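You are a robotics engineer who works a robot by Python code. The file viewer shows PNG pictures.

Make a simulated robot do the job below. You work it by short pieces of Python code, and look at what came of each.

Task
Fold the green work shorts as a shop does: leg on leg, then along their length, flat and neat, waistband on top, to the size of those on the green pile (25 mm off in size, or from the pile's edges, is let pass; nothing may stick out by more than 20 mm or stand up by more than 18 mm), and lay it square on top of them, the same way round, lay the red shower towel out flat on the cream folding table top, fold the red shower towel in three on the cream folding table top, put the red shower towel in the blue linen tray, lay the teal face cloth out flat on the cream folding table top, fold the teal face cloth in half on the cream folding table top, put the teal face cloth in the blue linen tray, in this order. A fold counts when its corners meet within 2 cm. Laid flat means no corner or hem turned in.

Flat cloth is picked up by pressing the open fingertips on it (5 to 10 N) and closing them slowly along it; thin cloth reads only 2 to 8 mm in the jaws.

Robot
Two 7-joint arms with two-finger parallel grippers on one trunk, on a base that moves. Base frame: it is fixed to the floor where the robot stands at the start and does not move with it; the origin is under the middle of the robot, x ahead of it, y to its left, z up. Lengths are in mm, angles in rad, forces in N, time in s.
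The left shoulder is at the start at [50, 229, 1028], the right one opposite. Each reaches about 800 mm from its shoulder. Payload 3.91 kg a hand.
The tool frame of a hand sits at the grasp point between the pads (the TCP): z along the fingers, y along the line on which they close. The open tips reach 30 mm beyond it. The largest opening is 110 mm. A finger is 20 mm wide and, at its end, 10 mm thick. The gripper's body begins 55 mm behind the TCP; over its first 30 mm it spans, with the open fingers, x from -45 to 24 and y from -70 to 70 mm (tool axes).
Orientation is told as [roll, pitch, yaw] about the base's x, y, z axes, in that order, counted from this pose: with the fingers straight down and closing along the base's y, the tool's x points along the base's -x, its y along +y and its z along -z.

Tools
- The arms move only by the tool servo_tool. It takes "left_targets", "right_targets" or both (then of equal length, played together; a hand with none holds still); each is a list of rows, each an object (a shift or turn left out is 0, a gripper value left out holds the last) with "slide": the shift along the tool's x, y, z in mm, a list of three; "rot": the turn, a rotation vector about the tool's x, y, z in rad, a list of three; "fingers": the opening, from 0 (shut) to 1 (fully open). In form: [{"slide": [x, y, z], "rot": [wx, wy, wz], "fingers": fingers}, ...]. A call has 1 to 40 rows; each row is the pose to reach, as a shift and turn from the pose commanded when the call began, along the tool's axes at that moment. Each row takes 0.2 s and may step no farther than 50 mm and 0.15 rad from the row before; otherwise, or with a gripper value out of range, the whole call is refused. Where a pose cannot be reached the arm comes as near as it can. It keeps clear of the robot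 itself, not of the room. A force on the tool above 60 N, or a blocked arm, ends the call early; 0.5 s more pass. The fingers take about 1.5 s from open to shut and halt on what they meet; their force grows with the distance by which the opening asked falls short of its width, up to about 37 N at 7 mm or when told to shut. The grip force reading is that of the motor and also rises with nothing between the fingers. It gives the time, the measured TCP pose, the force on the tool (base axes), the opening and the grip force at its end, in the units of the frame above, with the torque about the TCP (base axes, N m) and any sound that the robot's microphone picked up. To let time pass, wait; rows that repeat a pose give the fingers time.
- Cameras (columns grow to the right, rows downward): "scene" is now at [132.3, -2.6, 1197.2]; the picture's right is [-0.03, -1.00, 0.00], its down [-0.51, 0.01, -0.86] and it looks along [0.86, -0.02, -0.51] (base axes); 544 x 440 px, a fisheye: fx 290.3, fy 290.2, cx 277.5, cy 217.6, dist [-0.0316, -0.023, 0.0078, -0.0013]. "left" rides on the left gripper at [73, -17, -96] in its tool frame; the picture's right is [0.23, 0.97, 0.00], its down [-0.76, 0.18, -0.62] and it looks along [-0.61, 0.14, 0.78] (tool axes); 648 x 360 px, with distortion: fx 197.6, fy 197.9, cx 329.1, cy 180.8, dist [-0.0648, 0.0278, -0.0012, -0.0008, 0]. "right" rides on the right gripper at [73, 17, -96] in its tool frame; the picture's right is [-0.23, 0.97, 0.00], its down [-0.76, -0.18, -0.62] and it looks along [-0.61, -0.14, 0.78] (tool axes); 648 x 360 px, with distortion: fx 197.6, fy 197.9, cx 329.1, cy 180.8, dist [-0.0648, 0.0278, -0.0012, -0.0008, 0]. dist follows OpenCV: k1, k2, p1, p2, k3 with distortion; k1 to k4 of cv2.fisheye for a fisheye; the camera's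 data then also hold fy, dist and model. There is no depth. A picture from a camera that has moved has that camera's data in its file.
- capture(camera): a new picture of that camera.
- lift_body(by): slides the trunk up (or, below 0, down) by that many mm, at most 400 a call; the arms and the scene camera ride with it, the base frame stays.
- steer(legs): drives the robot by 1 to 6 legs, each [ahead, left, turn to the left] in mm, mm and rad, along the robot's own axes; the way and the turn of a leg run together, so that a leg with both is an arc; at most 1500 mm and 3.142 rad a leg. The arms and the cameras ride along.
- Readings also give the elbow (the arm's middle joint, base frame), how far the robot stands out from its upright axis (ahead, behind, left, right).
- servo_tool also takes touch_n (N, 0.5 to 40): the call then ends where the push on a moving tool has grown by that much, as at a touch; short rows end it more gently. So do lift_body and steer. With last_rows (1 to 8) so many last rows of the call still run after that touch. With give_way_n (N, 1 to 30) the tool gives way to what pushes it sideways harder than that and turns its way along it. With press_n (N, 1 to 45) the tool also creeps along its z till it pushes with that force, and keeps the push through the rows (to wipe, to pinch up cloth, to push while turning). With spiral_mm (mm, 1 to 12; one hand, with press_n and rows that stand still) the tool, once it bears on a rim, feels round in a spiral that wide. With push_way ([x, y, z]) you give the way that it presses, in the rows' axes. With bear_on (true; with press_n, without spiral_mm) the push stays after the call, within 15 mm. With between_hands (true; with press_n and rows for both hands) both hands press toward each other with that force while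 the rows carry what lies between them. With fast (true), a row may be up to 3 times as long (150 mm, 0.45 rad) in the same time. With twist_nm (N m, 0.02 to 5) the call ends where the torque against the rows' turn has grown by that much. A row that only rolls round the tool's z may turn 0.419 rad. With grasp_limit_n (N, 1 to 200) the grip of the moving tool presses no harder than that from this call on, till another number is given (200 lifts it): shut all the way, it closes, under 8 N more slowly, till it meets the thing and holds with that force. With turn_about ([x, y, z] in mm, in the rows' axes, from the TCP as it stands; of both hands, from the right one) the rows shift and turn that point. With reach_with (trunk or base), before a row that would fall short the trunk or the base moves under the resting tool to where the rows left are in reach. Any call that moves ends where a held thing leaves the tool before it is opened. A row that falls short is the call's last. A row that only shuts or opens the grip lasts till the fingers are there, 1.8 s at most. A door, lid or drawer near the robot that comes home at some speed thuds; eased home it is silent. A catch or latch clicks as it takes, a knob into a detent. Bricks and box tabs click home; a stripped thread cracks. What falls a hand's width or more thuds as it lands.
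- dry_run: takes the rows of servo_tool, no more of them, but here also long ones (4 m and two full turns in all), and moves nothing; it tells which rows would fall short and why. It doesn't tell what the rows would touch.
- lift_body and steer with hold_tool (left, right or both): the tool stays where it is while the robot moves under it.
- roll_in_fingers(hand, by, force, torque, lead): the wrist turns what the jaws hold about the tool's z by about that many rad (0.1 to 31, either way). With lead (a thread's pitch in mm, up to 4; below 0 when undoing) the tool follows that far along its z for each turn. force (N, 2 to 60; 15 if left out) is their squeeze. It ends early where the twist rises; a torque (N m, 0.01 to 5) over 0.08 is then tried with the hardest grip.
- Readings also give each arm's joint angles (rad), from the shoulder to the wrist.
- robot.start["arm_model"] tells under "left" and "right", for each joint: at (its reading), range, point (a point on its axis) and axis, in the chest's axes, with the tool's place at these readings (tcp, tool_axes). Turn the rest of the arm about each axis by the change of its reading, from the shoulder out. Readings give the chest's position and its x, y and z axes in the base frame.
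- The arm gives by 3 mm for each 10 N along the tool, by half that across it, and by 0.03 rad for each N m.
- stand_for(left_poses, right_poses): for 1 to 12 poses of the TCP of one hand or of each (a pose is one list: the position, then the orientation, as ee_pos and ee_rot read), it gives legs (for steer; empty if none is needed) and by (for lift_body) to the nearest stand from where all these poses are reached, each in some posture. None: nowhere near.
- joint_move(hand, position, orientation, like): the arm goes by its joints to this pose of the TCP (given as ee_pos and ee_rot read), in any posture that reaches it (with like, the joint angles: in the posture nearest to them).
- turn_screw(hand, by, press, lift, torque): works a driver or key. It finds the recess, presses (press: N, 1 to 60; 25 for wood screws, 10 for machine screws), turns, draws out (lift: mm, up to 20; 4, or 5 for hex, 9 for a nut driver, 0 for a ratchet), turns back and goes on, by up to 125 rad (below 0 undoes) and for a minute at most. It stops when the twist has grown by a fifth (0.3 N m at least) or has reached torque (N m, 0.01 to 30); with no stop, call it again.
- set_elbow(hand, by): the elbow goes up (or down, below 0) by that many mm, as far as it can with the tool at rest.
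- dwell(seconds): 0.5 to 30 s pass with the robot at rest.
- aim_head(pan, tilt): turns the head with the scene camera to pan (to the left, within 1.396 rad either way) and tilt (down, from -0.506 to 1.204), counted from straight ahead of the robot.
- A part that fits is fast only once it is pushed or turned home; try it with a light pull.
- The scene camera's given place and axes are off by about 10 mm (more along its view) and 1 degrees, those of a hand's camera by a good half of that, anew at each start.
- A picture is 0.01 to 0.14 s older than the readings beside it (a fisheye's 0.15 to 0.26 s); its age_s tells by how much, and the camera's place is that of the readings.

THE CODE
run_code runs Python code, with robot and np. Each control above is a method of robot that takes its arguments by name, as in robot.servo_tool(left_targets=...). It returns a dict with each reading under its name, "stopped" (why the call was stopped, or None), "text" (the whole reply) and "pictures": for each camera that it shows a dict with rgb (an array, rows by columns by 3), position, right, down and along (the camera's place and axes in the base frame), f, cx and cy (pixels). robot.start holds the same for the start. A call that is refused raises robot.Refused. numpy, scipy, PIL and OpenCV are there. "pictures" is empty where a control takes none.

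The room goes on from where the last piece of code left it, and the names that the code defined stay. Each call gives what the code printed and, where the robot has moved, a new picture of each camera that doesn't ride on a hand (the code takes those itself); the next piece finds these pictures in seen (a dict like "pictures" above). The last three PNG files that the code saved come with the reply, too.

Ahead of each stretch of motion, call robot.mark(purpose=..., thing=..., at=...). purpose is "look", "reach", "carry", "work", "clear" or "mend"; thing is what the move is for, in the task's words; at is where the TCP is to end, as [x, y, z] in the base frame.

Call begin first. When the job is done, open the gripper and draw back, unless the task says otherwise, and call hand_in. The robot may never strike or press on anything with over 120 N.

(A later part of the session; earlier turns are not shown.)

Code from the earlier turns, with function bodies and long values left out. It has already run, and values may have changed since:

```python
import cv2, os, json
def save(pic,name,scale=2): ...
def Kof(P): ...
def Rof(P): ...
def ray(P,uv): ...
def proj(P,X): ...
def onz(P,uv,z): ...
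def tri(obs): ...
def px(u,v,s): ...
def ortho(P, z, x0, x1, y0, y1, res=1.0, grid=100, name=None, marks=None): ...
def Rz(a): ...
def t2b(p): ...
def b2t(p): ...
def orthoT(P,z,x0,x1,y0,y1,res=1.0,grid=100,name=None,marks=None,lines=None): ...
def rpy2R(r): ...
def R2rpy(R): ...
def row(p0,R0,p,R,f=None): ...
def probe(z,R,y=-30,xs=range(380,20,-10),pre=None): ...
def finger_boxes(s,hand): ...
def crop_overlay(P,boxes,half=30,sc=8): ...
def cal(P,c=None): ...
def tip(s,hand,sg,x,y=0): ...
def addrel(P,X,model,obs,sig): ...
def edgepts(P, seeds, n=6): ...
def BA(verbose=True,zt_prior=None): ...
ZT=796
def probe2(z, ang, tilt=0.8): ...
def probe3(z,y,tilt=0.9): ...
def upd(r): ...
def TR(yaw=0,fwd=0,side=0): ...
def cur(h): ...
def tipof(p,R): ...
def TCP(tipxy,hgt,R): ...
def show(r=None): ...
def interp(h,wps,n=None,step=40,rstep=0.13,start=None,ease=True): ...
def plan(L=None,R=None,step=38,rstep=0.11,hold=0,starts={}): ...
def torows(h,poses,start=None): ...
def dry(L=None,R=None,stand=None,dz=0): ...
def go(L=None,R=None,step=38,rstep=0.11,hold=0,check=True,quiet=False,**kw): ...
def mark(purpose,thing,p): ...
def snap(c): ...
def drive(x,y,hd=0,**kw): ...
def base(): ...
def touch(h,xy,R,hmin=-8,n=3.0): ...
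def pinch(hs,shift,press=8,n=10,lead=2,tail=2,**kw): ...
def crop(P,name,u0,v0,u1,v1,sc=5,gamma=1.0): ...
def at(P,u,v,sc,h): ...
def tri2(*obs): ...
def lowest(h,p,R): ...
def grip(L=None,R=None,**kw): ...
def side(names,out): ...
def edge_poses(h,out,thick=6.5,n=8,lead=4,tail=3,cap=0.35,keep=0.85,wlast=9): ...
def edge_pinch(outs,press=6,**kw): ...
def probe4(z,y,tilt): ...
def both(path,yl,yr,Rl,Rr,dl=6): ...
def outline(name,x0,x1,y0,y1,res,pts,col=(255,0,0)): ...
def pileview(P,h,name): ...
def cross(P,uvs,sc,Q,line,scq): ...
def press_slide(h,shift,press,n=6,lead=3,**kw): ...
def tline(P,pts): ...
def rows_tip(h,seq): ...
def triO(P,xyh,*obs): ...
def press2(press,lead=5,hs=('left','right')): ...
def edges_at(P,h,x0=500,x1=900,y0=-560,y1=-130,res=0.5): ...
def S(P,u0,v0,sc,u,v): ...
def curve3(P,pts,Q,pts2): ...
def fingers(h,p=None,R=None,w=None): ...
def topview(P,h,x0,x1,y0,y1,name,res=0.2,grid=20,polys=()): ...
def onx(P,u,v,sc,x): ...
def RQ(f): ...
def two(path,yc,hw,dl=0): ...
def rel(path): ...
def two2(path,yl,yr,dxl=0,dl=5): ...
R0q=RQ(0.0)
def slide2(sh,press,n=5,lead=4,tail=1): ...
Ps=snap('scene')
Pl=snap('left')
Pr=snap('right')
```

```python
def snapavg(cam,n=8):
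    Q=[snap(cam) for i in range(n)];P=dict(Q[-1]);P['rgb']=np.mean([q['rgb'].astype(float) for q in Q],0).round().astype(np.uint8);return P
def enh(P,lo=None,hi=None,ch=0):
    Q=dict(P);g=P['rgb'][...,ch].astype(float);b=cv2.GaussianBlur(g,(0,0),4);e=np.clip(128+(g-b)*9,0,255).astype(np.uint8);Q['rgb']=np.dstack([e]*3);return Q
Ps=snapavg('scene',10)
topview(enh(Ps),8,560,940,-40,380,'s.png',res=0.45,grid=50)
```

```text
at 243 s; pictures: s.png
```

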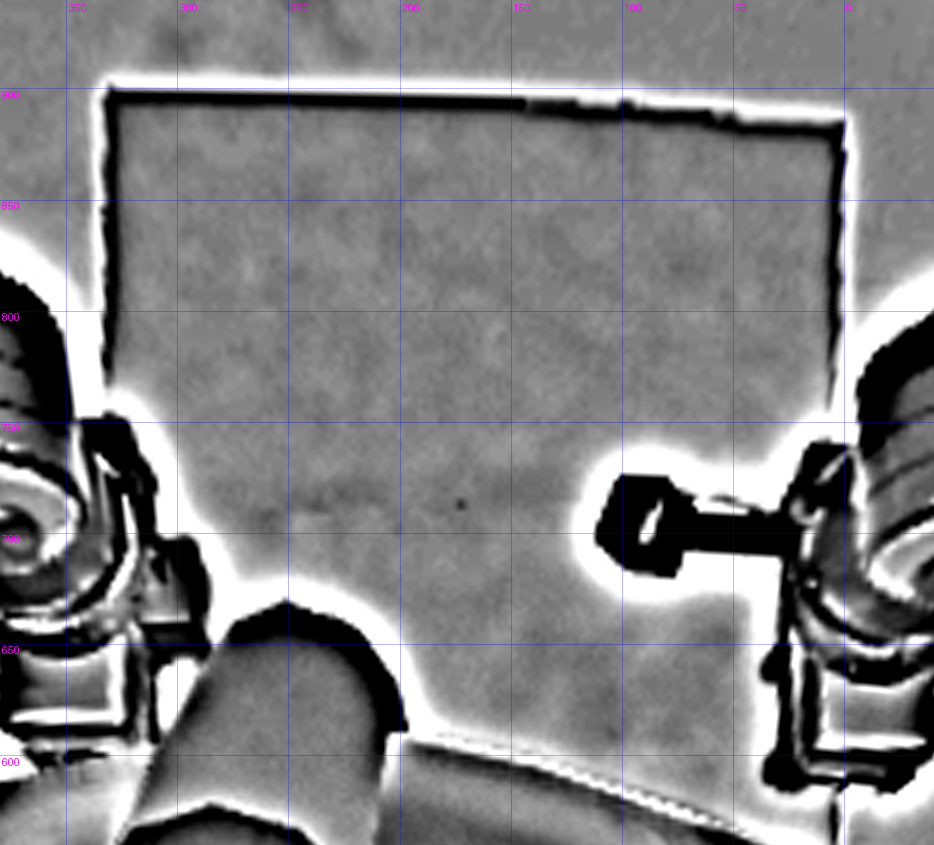

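```python
Pr0=Pr
press_slide('right',(-15,0,0),8.0,n=6,lead=4)
Ps=snap('scene');Pr=snap('right')
print('right fold',at(Pr,443,377,2,16))
topview(Pr0,10,480,830,-30,200,'l.png',res=0.4,grid=50);topview(Pr,10,480,830,-30,200,'r.png',res=0.4,grid=50);side(['l.png','r.png'],'r.png') if False else None
side(['l.png','r.png'],'a.png');topview(Ps,8,560,940,-40,380,'s.png',res=0.6,grid=50)
```

```text
t 245.8 stopped None base [ 3.04672e+02  1.84071e+02 -1.00000e-03] chest z 1234.4
  left tip [624.6 309.2  15.1] zax [ 0.  0. -1.] yax [1.   0.01 0.  ] w 32.5 gf 0.0 F [ 2.4 -0.2  2.6] elb [ 563.  597. 1094.] q [ 0.98  0.7  -1.64  2.04  0.95 -1.4  -0.14]
  right tip [596.4  25.9  10.7] zax [ 0.01 -0.01 -1.  ] yax [1.   0.   0.01] w 33.4 gf 0.0 F [5.3 0.2 7.6] elb [ 597. -231. 1181.] q [ 1.4   0.69 -2.2   2.15 -2.15  1.07  0.09]
   right joints allow a turn about the tool's z of : [3.84, -3.316]
   stops so far : 1
right fold [505.2   8.1]
at 246 s; pictures: scene, a.png, s.png
```

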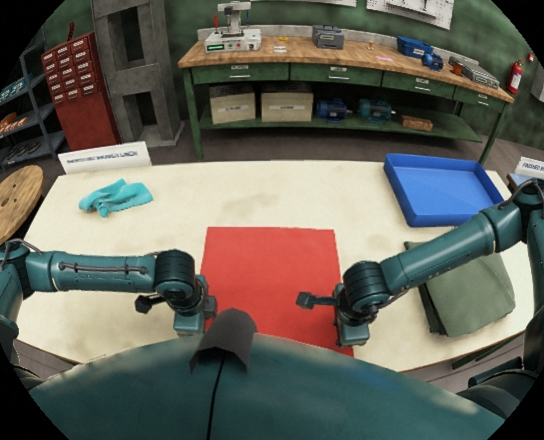

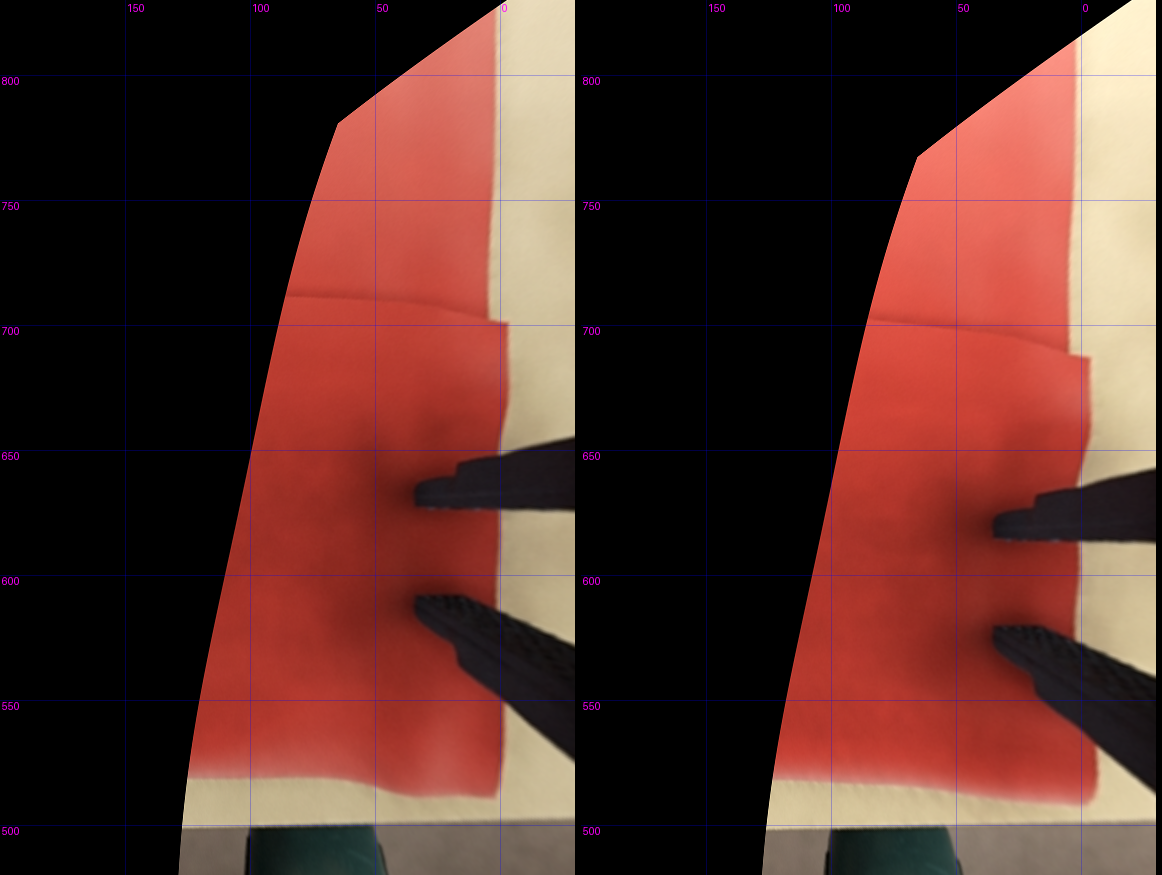

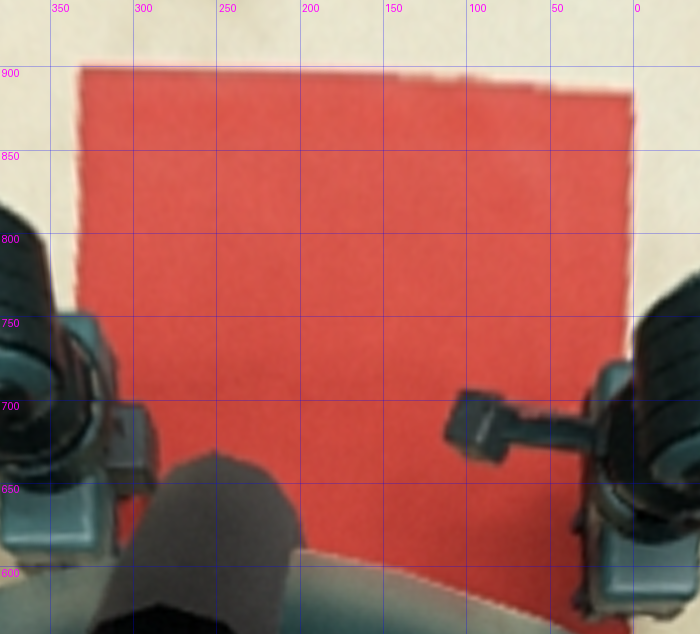

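```python
slide2({'left':(-4,4),'right':(2,5)},8.0,n=4,lead=3)
mark('reach','red shower towel',TCP((800,316),150,RQ(-0.1)))
pl_,_=cur('left');pr_,_=cur('right')
go(L=[(pl_+[0,0,22],R0q),(TCP((720,316),110,R0q),R0q),(TCP((800,316),150,RQ(-0.1)),RQ(-0.1))],R=[(pr_+[0,0,22],R0q),(TCP((700,20),105,R0q),R0q),(TCP((785,16),145,RQ(-0.1)),RQ(-0.1))])
Ps=snapavg('scene',4);Pl=snap('left');Pr=snap('right')
topview(Pl,8,480,930,100,380,'l.png',res=0.5,grid=50);topview(Pr,8,480,930,-30,200,'r.png',res=0.5,grid=50);side(['l.png','r.png'],'a.png');topview(Ps,6,560,940,-40,380,'s.png',res=0.6,grid=50)
```

```text
t 247.6 stopped None base [ 3.04352e+02  1.83285e+02 -1.00000e-03] chest z 1234.6
  left tip [621.7 310.6  13.5] zax [ 0.01 -0.   -1.  ] yax [1.   0.01 0.01] w 32.4 gf 0.2 F [ 6.  -2.7  7.9] elb [ 559.  599. 1093.] q [ 0.97  0.71 -1.64  2.06  0.94 -1.39 -0.14]
  right tip [595.8  26.9  10.4] zax [ 0.01 -0.02 -1.  ] yax [ 1.   -0.    0.01] w 33.4 gf 0.1 F [ 2.  -6.   8.5] elb [ 600. -227. 1180.] q [ 1.4   0.68 -2.19  2.14 -2.14  1.08  0.09]
   left joints allow a turn about the tool's z of : [3.316, -4.189]
   right joints allow a turn about the tool's z of : [3.84, -3.316]
   stops so far : 1
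t 249.7 stopped None base [ 3.04672e+02  1.84071e+02 -1.00000e-03] chest z 1234.7
  left tip [798.3 318.1 144.5] zax [-0.11  0.   -0.99] yax [ 0.99 -0.   -0.11] w 32.5 gf 0.0 F [-0.   0.3 -0.3] elb [ 627.  545. 1162.] q [ 1.3   0.51 -1.4   1.45  1.42 -1.65 -0.64]
  right tip [784.4  17.8 142.6] zax [-0.11  0.01 -0.99] yax [ 0.99  0.   -0.11] w 33.4 gf 0.1 F [-0.1  0.1  0.3] elb [ 621. -202. 1247.] q [ 1.64  0.59 -1.92  1.55 -1.41  1.32 -0.66]
   left joints allow a turn about the tool's z of : [2.269, -3.665]
   right joints allow a turn about the tool's z of : [3.84, -2.269]
   stops so far : 1
at 250 s; pictures: scene, a.png, s.png
```

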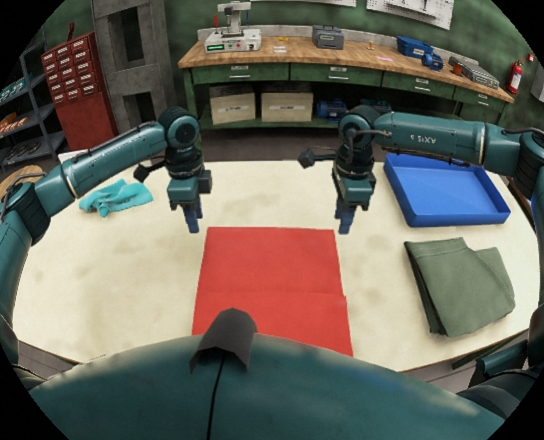

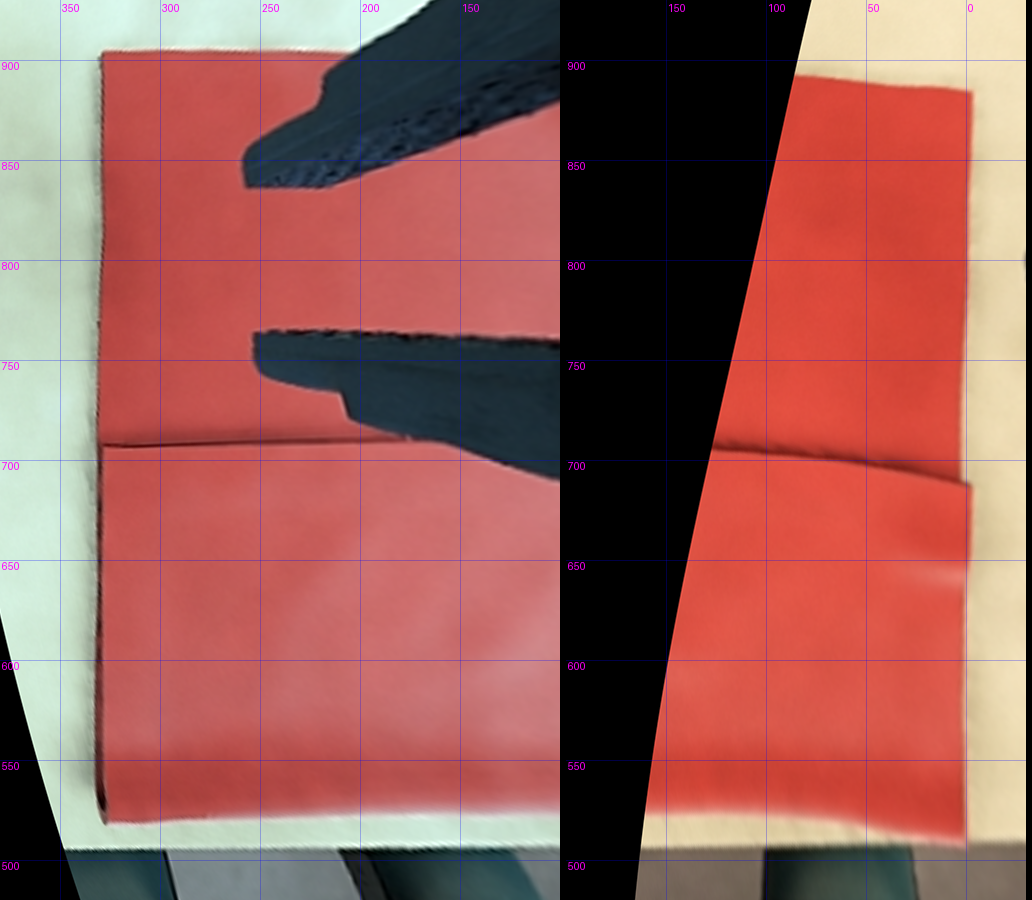

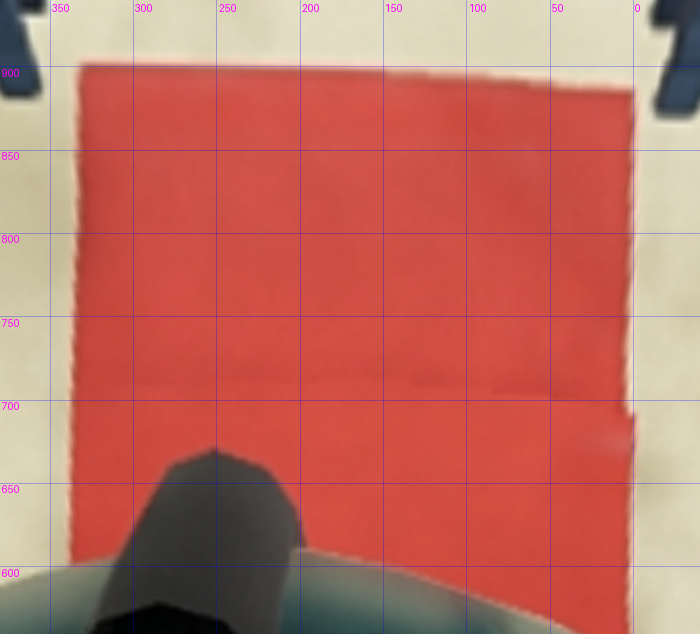

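```python
Rf=RQ(-0.12)
mark('reach','red shower towel',TCP((891,316),25,Rf))
go(L=[(TCP((891,316),196,Rf),Rf,0.3)],R=[(TCP((874,11),192,Rf),Rf,0.3)],quiet=True)
upd(robot.lift_body(by=-170));show()
Pl=snap('left');Pr=snap('right')
topview(Pl,9,840,960,270,390,'l.png',polys=fingers('left'));topview(Pr,6,820,940,-40,80,'r.png',polys=fingers('right'))
```

```text
t 253.6 stopped None base [ 3.04672e+02  1.84071e+02 -1.00000e-03] chest z 1064.7
  left tip [891.5 316.   25.9] zax [-0.11 -0.   -0.99] yax [ 0.99 -0.   -0.11] w 32.5 gf 0.1 F [-0.2  0.3 -0.1] elb [ 659.  471. 1033.] q [ 1.46  0.26 -1.4   0.87  1.46 -1.7  -0.96]
  right tip [874.1  11.2  22.4] zax [-0.11  0.   -0.99] yax [ 0.99 -0.   -0.11] w 33.4 gf 0.0 F [-0.4 -0.1  0.1] elb [ 647. -146. 1087.] q [ 1.67  0.39 -1.87  1.04 -1.29  1.48 -0.96]
   stops so far : 1
at 254 s; pictures: scene, l.png, r.png
```

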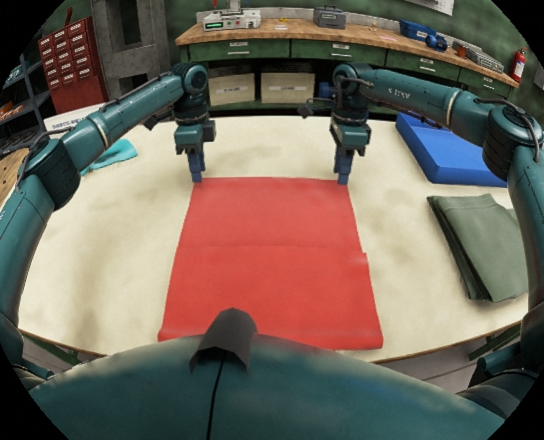

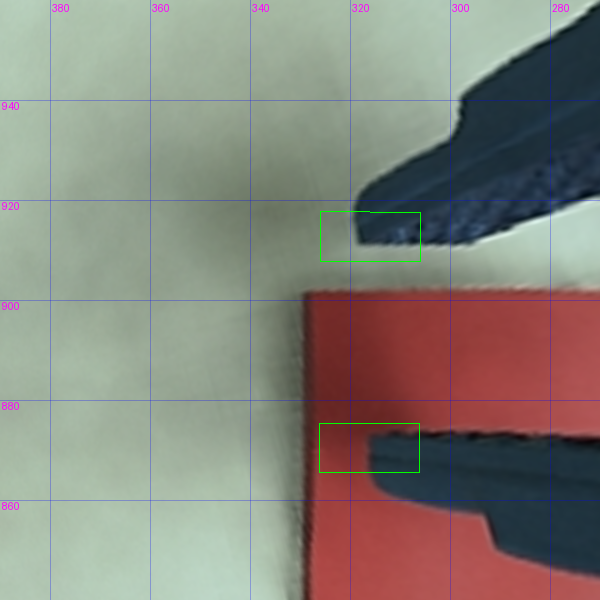

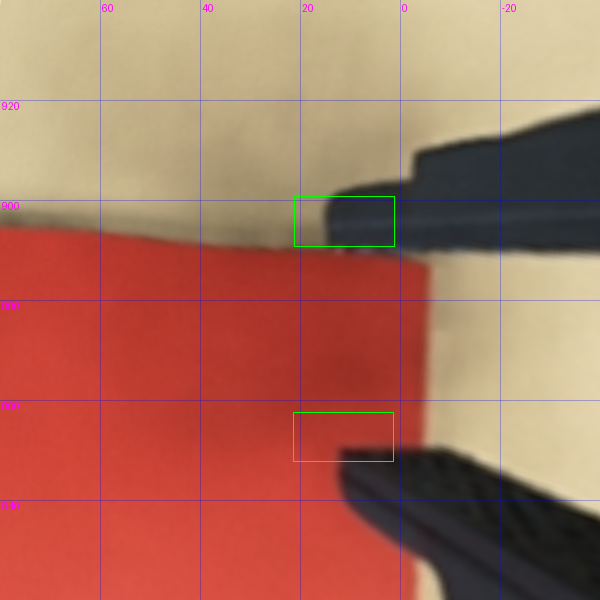

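```python
mark('work','red shower towel',TCP((880,316),10,Rf))
go(L=[(TCP((890,316),14,Rf),Rf)],R=[(TCP((878.5,9),11,Rf),Rf)],step=12,quiet=True)
edge_pinch({'left':(1,0),'right':(1,0)},press=7,thick=4.5,lead=6,cap=0.28)
Pl=snap('left');Pr=snap('right')
crop(Pl,'l.png',230,55,440,255,4,0.9);crop(Pr,'r.png',230,30,440,230,4,0.8)
```

```text
t 258.7 stopped None base [ 3.03173e+02  1.83766e+02 -1.00000e-03] chest z 1064.5
  left tip [877.5 315.5  15. ] zax [-0.28 -0.01 -0.96] yax [ 0.96  0.   -0.28] w 3.4 gf 36.9 F [0.6 0.2 7.9] elb [ 663.  435. 1029.] q [ 1.44  0.14 -1.39  0.61  1.5  -1.81 -1.09]
  right tip [865.    7.4   7.4] zax [-0.28 -0.   -0.96] yax [ 0.96 -0.01 -0.28] w 3.0 gf 36.9 F [-0.3 -2.8 10. ] elb [ 656. -114. 1066.] q [ 1.59  0.28 -1.87  0.79 -1.22  1.63 -1.08]
   left_mean force : [3.03, -0.05, 8.45]
   right_mean force : [0.6, -3.18, 9.96]
   left joints allow a turn about the tool's z of : [1.92, -4.014]
   right joints allow a turn about the tool's z of : [4.189, -1.92]
   stops so far : 1
at 259 s; pictures: scene, l.png, r.png
```

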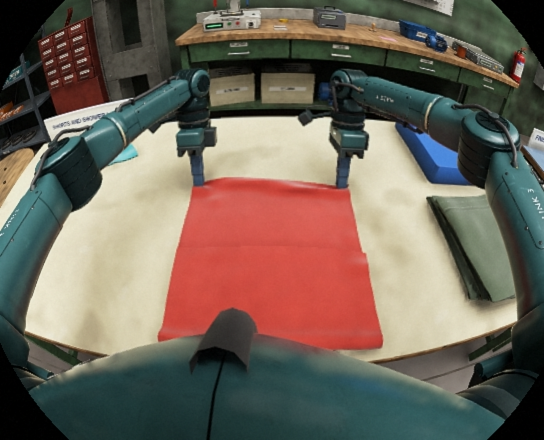

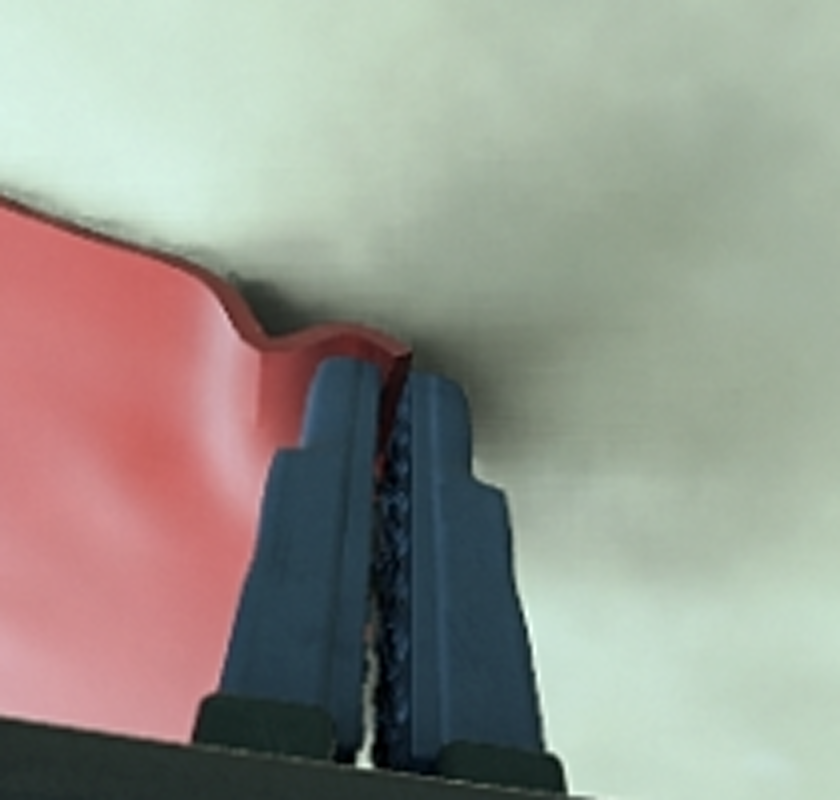

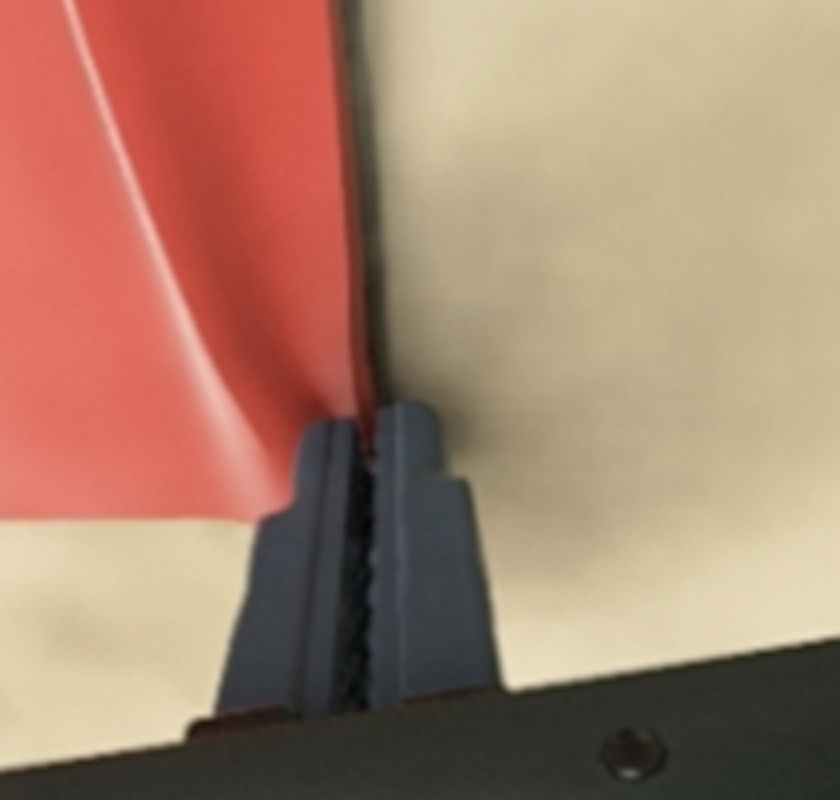

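```python
mark('work','red shower towel',TCP((805,317),148,RQ(0.0)))
go(L=[(TCP((872,316),50,RQ(-0.25)),RQ(-0.25)),(TCP((850,317),102,RQ(-0.15)),RQ(-0.15)),(TCP((808,318),148,RQ(0.0)),RQ(0.0))],
   R=[(TCP((859,8),43,RQ(-0.25)),RQ(-0.25)),(TCP((837,9),95,RQ(-0.15)),RQ(-0.15)),(TCP((795,10),141,RQ(0.0)),RQ(0.0))],step=18)
Pl=snap('left');Pr=snap('right')
save(Pl,'l.png',2);save(Pr,'r.png',2)
```

```text
t 261.1 stopped None base [ 3.04619e+02  1.83940e+02 -1.00000e-03] chest z 1063.9
  left tip [807.8 318.  142.6] zax [ 0.    0.01 -1.  ] yax [1. 0. 0.] w 2.5 gf 36.7 F [-0.4  0.2 -0.5] elb [ 631.  552. 1094.] q [ 1.67  0.53 -1.41  1.51  1.64 -1.79 -0.57]
  right tip [794.8  10.6 135.7] zax [-0.01  0.   -1.  ] yax [ 1.    0.01 -0.  ] w 2.5 gf 37.1 F [ 0.1  0.  -0.1] elb [ 597. -216. 1151.] q [ 1.93  0.64 -1.8   1.6  -1.28  1.56 -0.66]
   left joints allow a turn about the tool's z of : [2.443, -3.491]
   right joints allow a turn about the tool's z of : [3.84, -2.269]
   stops so far : 1
at 261 s; pictures: scene, l.png, r.png
```

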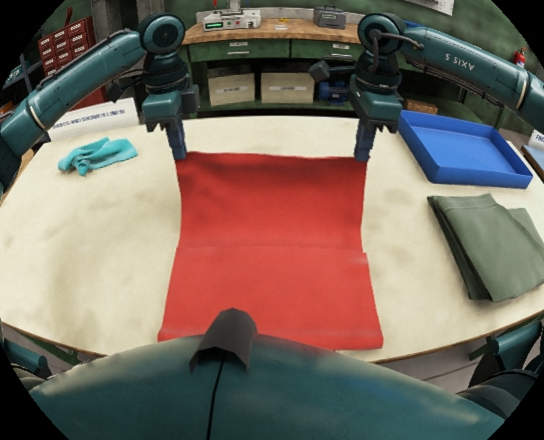

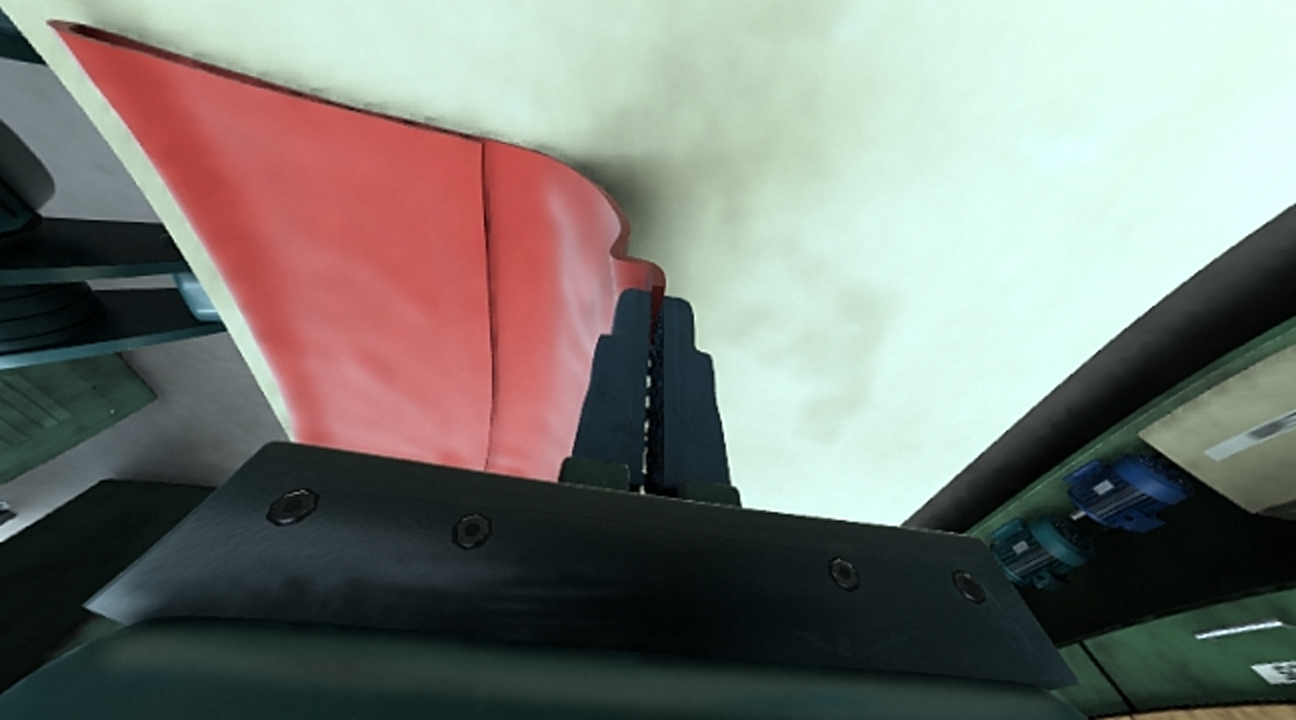

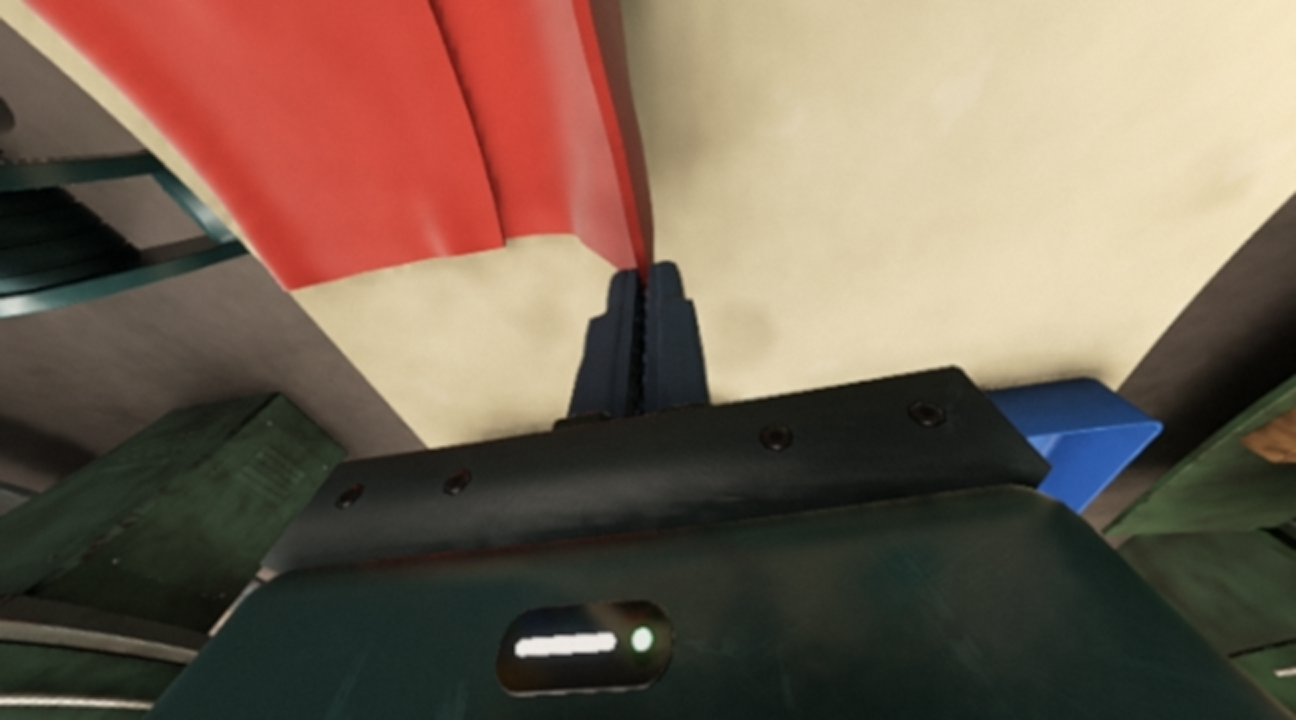

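```python
mark('work','red shower towel',TCP((545,322),32,RQ(0.55)))
drive(115,base()[1])
go(L=[(TCP((x,y),h,RQ(f)),RQ(f)) for x,y,h,f in((575,321,92,0.35),(548,323,36,0.55))],
   R=[(TCP((x,y),h,RQ(f)),RQ(f)) for x,y,h,f in((560,14,86,0.35),(532,16,30,0.55))],step=20)
Ps=snapavg('scene',3);Pl=snap('left');Pr=snap('right')
topview(Ps,12,460,800,-60,400,'s.png',res=0.5,grid=50);save(Pl,'l.png',2);save(Pr,'r.png',2)
```

```text
t 265.9 stopped None base [ 1.16062e+02  1.84504e+02 -5.00000e-03] chest z 1064.6
  left tip [548.4 323.4  35.8] zax [ 0.52  0.   -0.85] yax [ 0.85 -0.    0.52] w 2.5 gf 37.1 F [-0.1  0.6 -0.4] elb [ 396.  621. 1032.] q [ 1.43  0.8  -1.6   2.3   0.86 -1.52 -0.04]
  right tip [533.3  15.7  30.2] zax [ 0.52  0.01 -0.85] yax [0.85 0.   0.52] w 2.5 gf 36.8 F [0.5 0.  0.1] elb [ 377. -269. 1105.] q [ 1.8   0.86 -2.03  2.38 -2.24  1.27  0.09]
   left joints allow a turn about the tool's z of : [3.491, -3.665]
   right joints allow a turn about the tool's z of : [3.142, -3.316]
   stops so far : 1
at 266 s; pictures: scene, s.png, l.png, r.png
```

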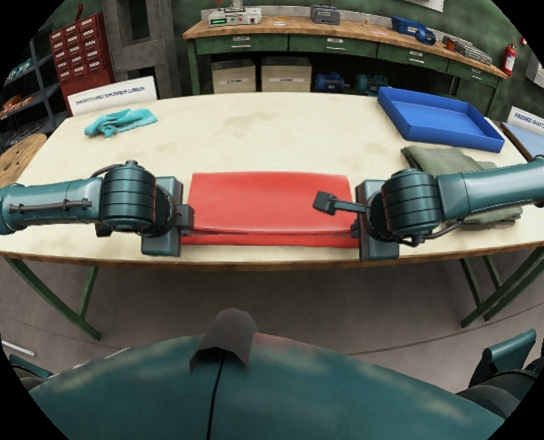

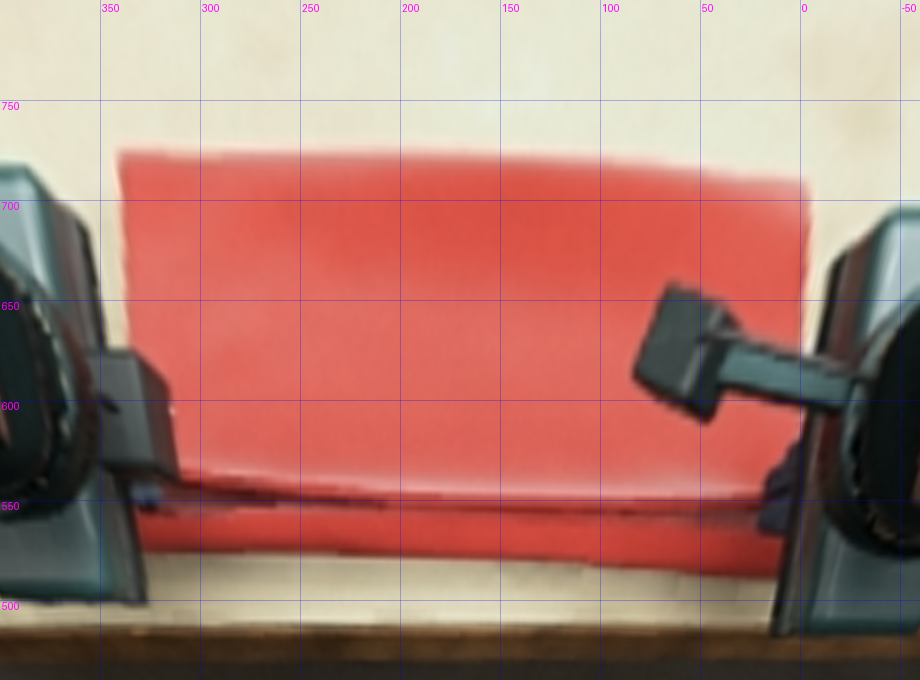

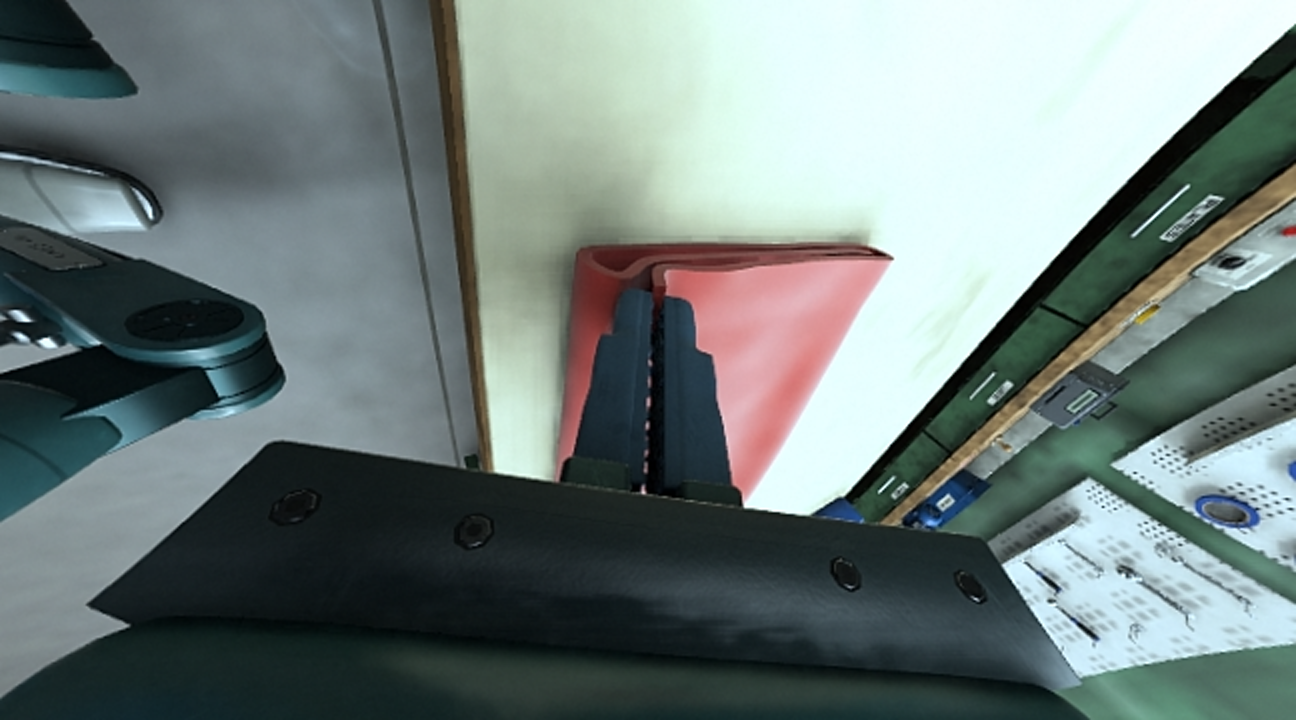

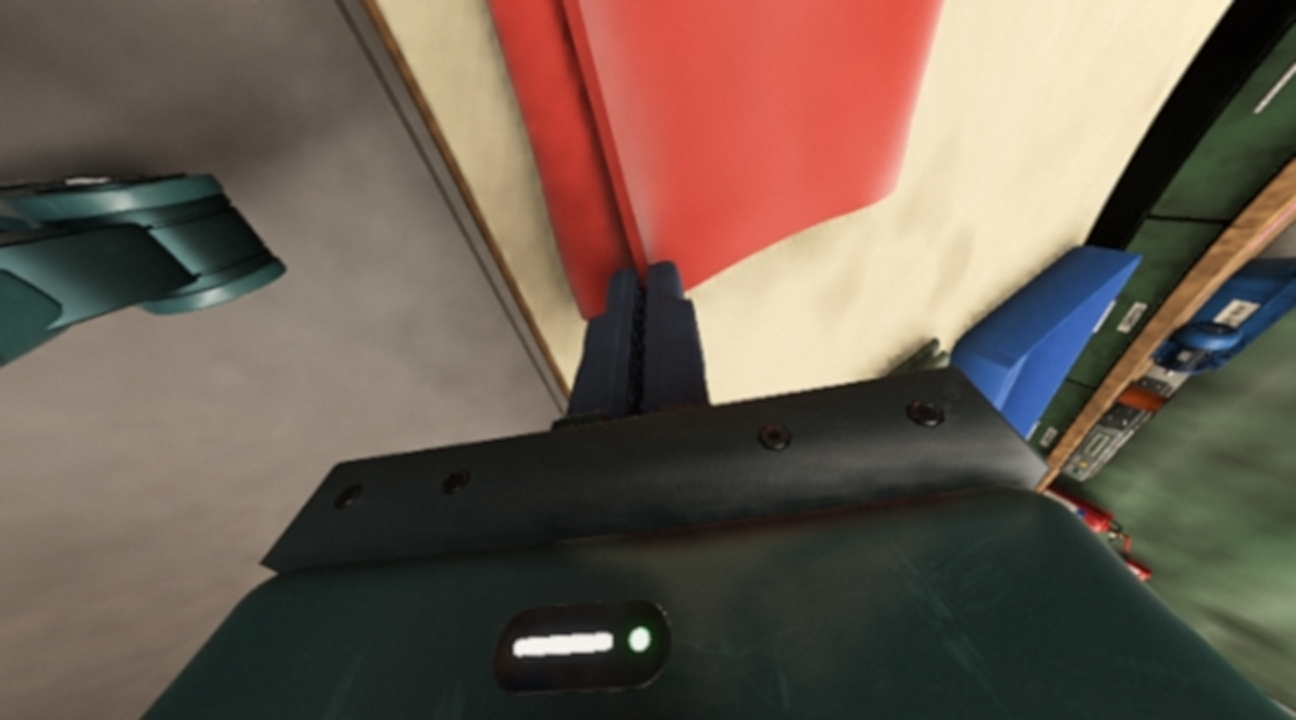

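```python
go(L=[(TCP((540,322),35,RQ(0.55)),RQ(0.55))],R=[(TCP((523,16),30,RQ(0.55)),RQ(0.55))],step=6,quiet=True)
mark('clear','red shower towel',TCP((560,340),110,RQ(0.1)))
grip(L=0.15,R=0.15)
go(L=[(TCP((x,y),h,RQ(f)),RQ(f),o) for x,y,h,f,o in((522,322,44,0.52,0.15),(515,326,72,0.35,0.22),(560,345,115,0.1,0.35))],
   R=[(TCP((x,y),h,RQ(f)),RQ(f),o) for x,y,h,f,o in((505,16,39,0.52,0.15),(500,12,67,0.35,0.22),(548,-8,110,0.1,0.35))],step=24)
Ps=snapavg('scene',3);Pl=snap('left');Pr=snap('right')
topview(Ps,16,460,800,-60,400,'s.png',res=0.5,grid=50);save(Pl,'l.png',2);save(Pr,'r.png',2)
```

```text
t 269.0 stopped None base [ 1.15985e+02  1.84689e+02 -5.00000e-03] chest z 1064.0
  left tip [559.7 345.3 115.9] zax [ 0.1 -0.  -1. ] yax [ 1.  -0.   0.1] w 38.5 gf 0.0 F [-0.4  0.5 -0.8] elb [ 406.  611. 1078.] q [ 1.62  0.76 -1.41  1.92  1.58 -1.7  -0.42]
  right tip [546.9  -7.1 110.1] zax [ 0.09  0.   -1.  ] yax [1.   0.   0.09] w 38.5 gf 0.0 F [-0.1 -0.2  0. ] elb [ 370. -264. 1144.] q [ 1.97  0.84 -1.85  1.98 -1.4   1.44 -0.48]
   left joints allow a turn about the tool's z of : [2.443, -3.316]
   right joints allow a turn about the tool's z of : [3.491, -2.443]
   stops so far : 1
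at 269 s; pictures: scene, s.png, l.png, r.png
```

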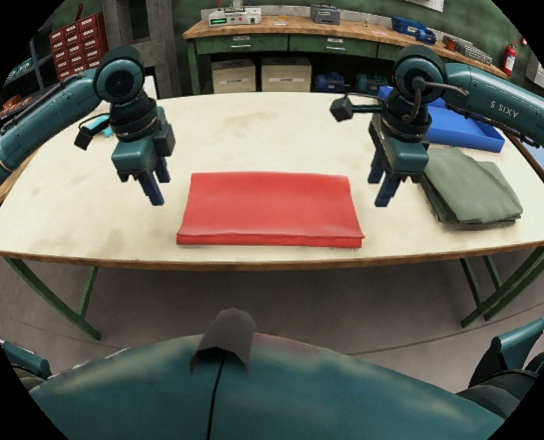

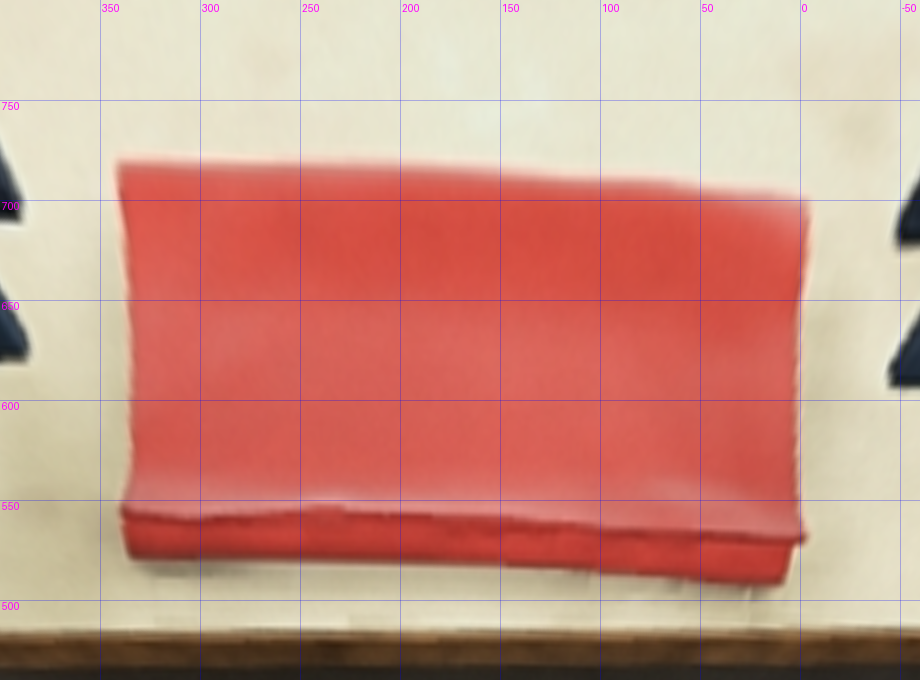

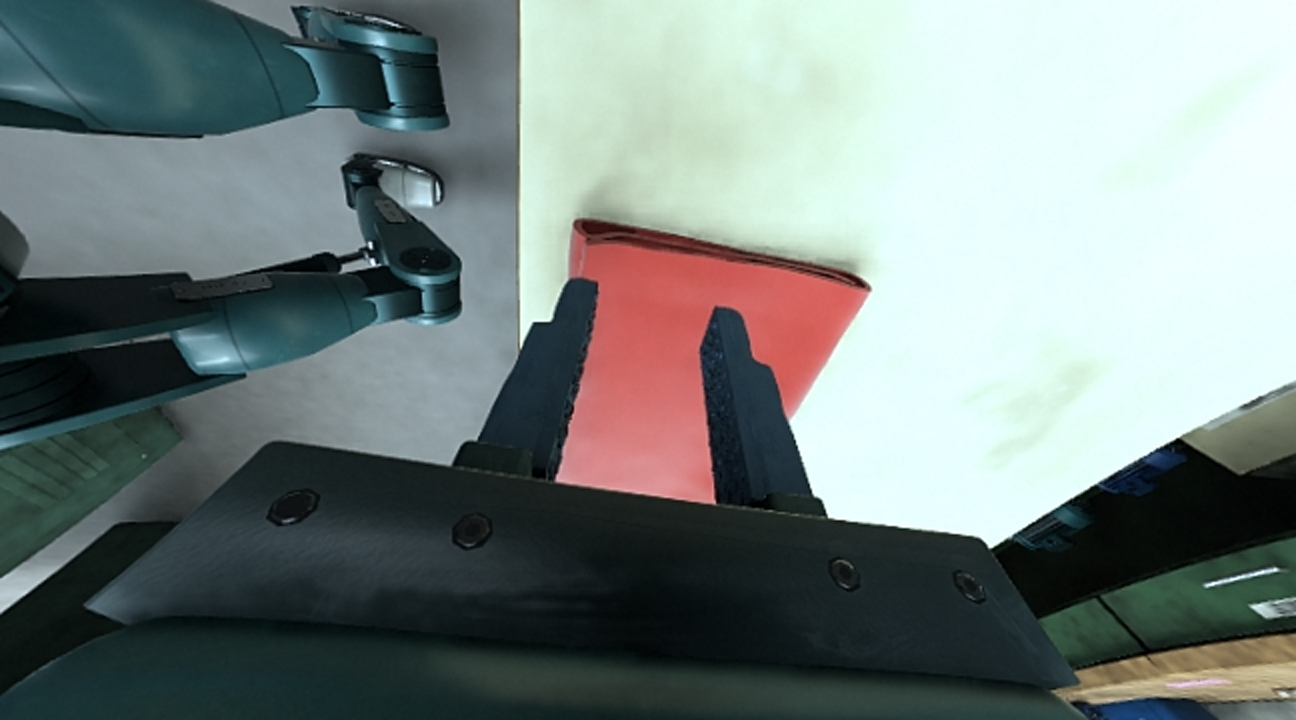

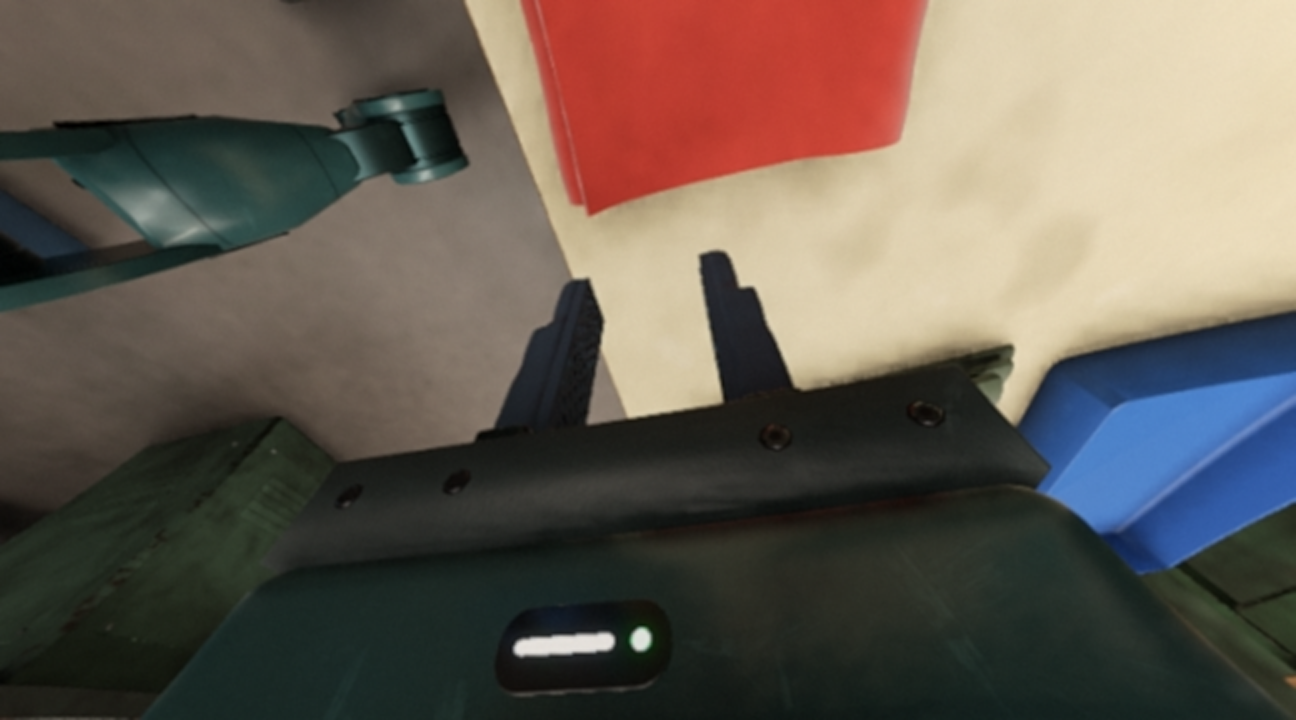

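```python
Pl=snapavg('left',4);Pr=snapavg('right',4)
crop(Pl,'l.png',275,95,445,165,8,0.8);crop(Pr,'r.png',265,50,465,120,7,0.8);crop(Ps,'s.png',165,160,375,255,7,1.0)
print('R corner',triO(Ps,(531,-4,16),(Pr,590,215,2)),'R fold',triO(Ps,(515,7,16),(Pr,570,203,2)))
print('L corner',triO(Ps,(546,340,16),(Pl,586,243,2)),'L fold',triO(Ps,(527,337,16),(Pl,573,226,2)))
```

```text
R corner (array([5.24e+02, 1.00e-01, 2.51e+01]), [0.1, 0.1]) R fold (array([514.5,   7. ,  16.7]), [0.3, 0.3])
L corner (array([534.8, 332.8,  31.3]), [1.2, 1.2]) L fold (array([526.8, 335.4,  17.9]), [1.4, 1.4])
at 269 s; pictures: l.png, r.png, s.png
```

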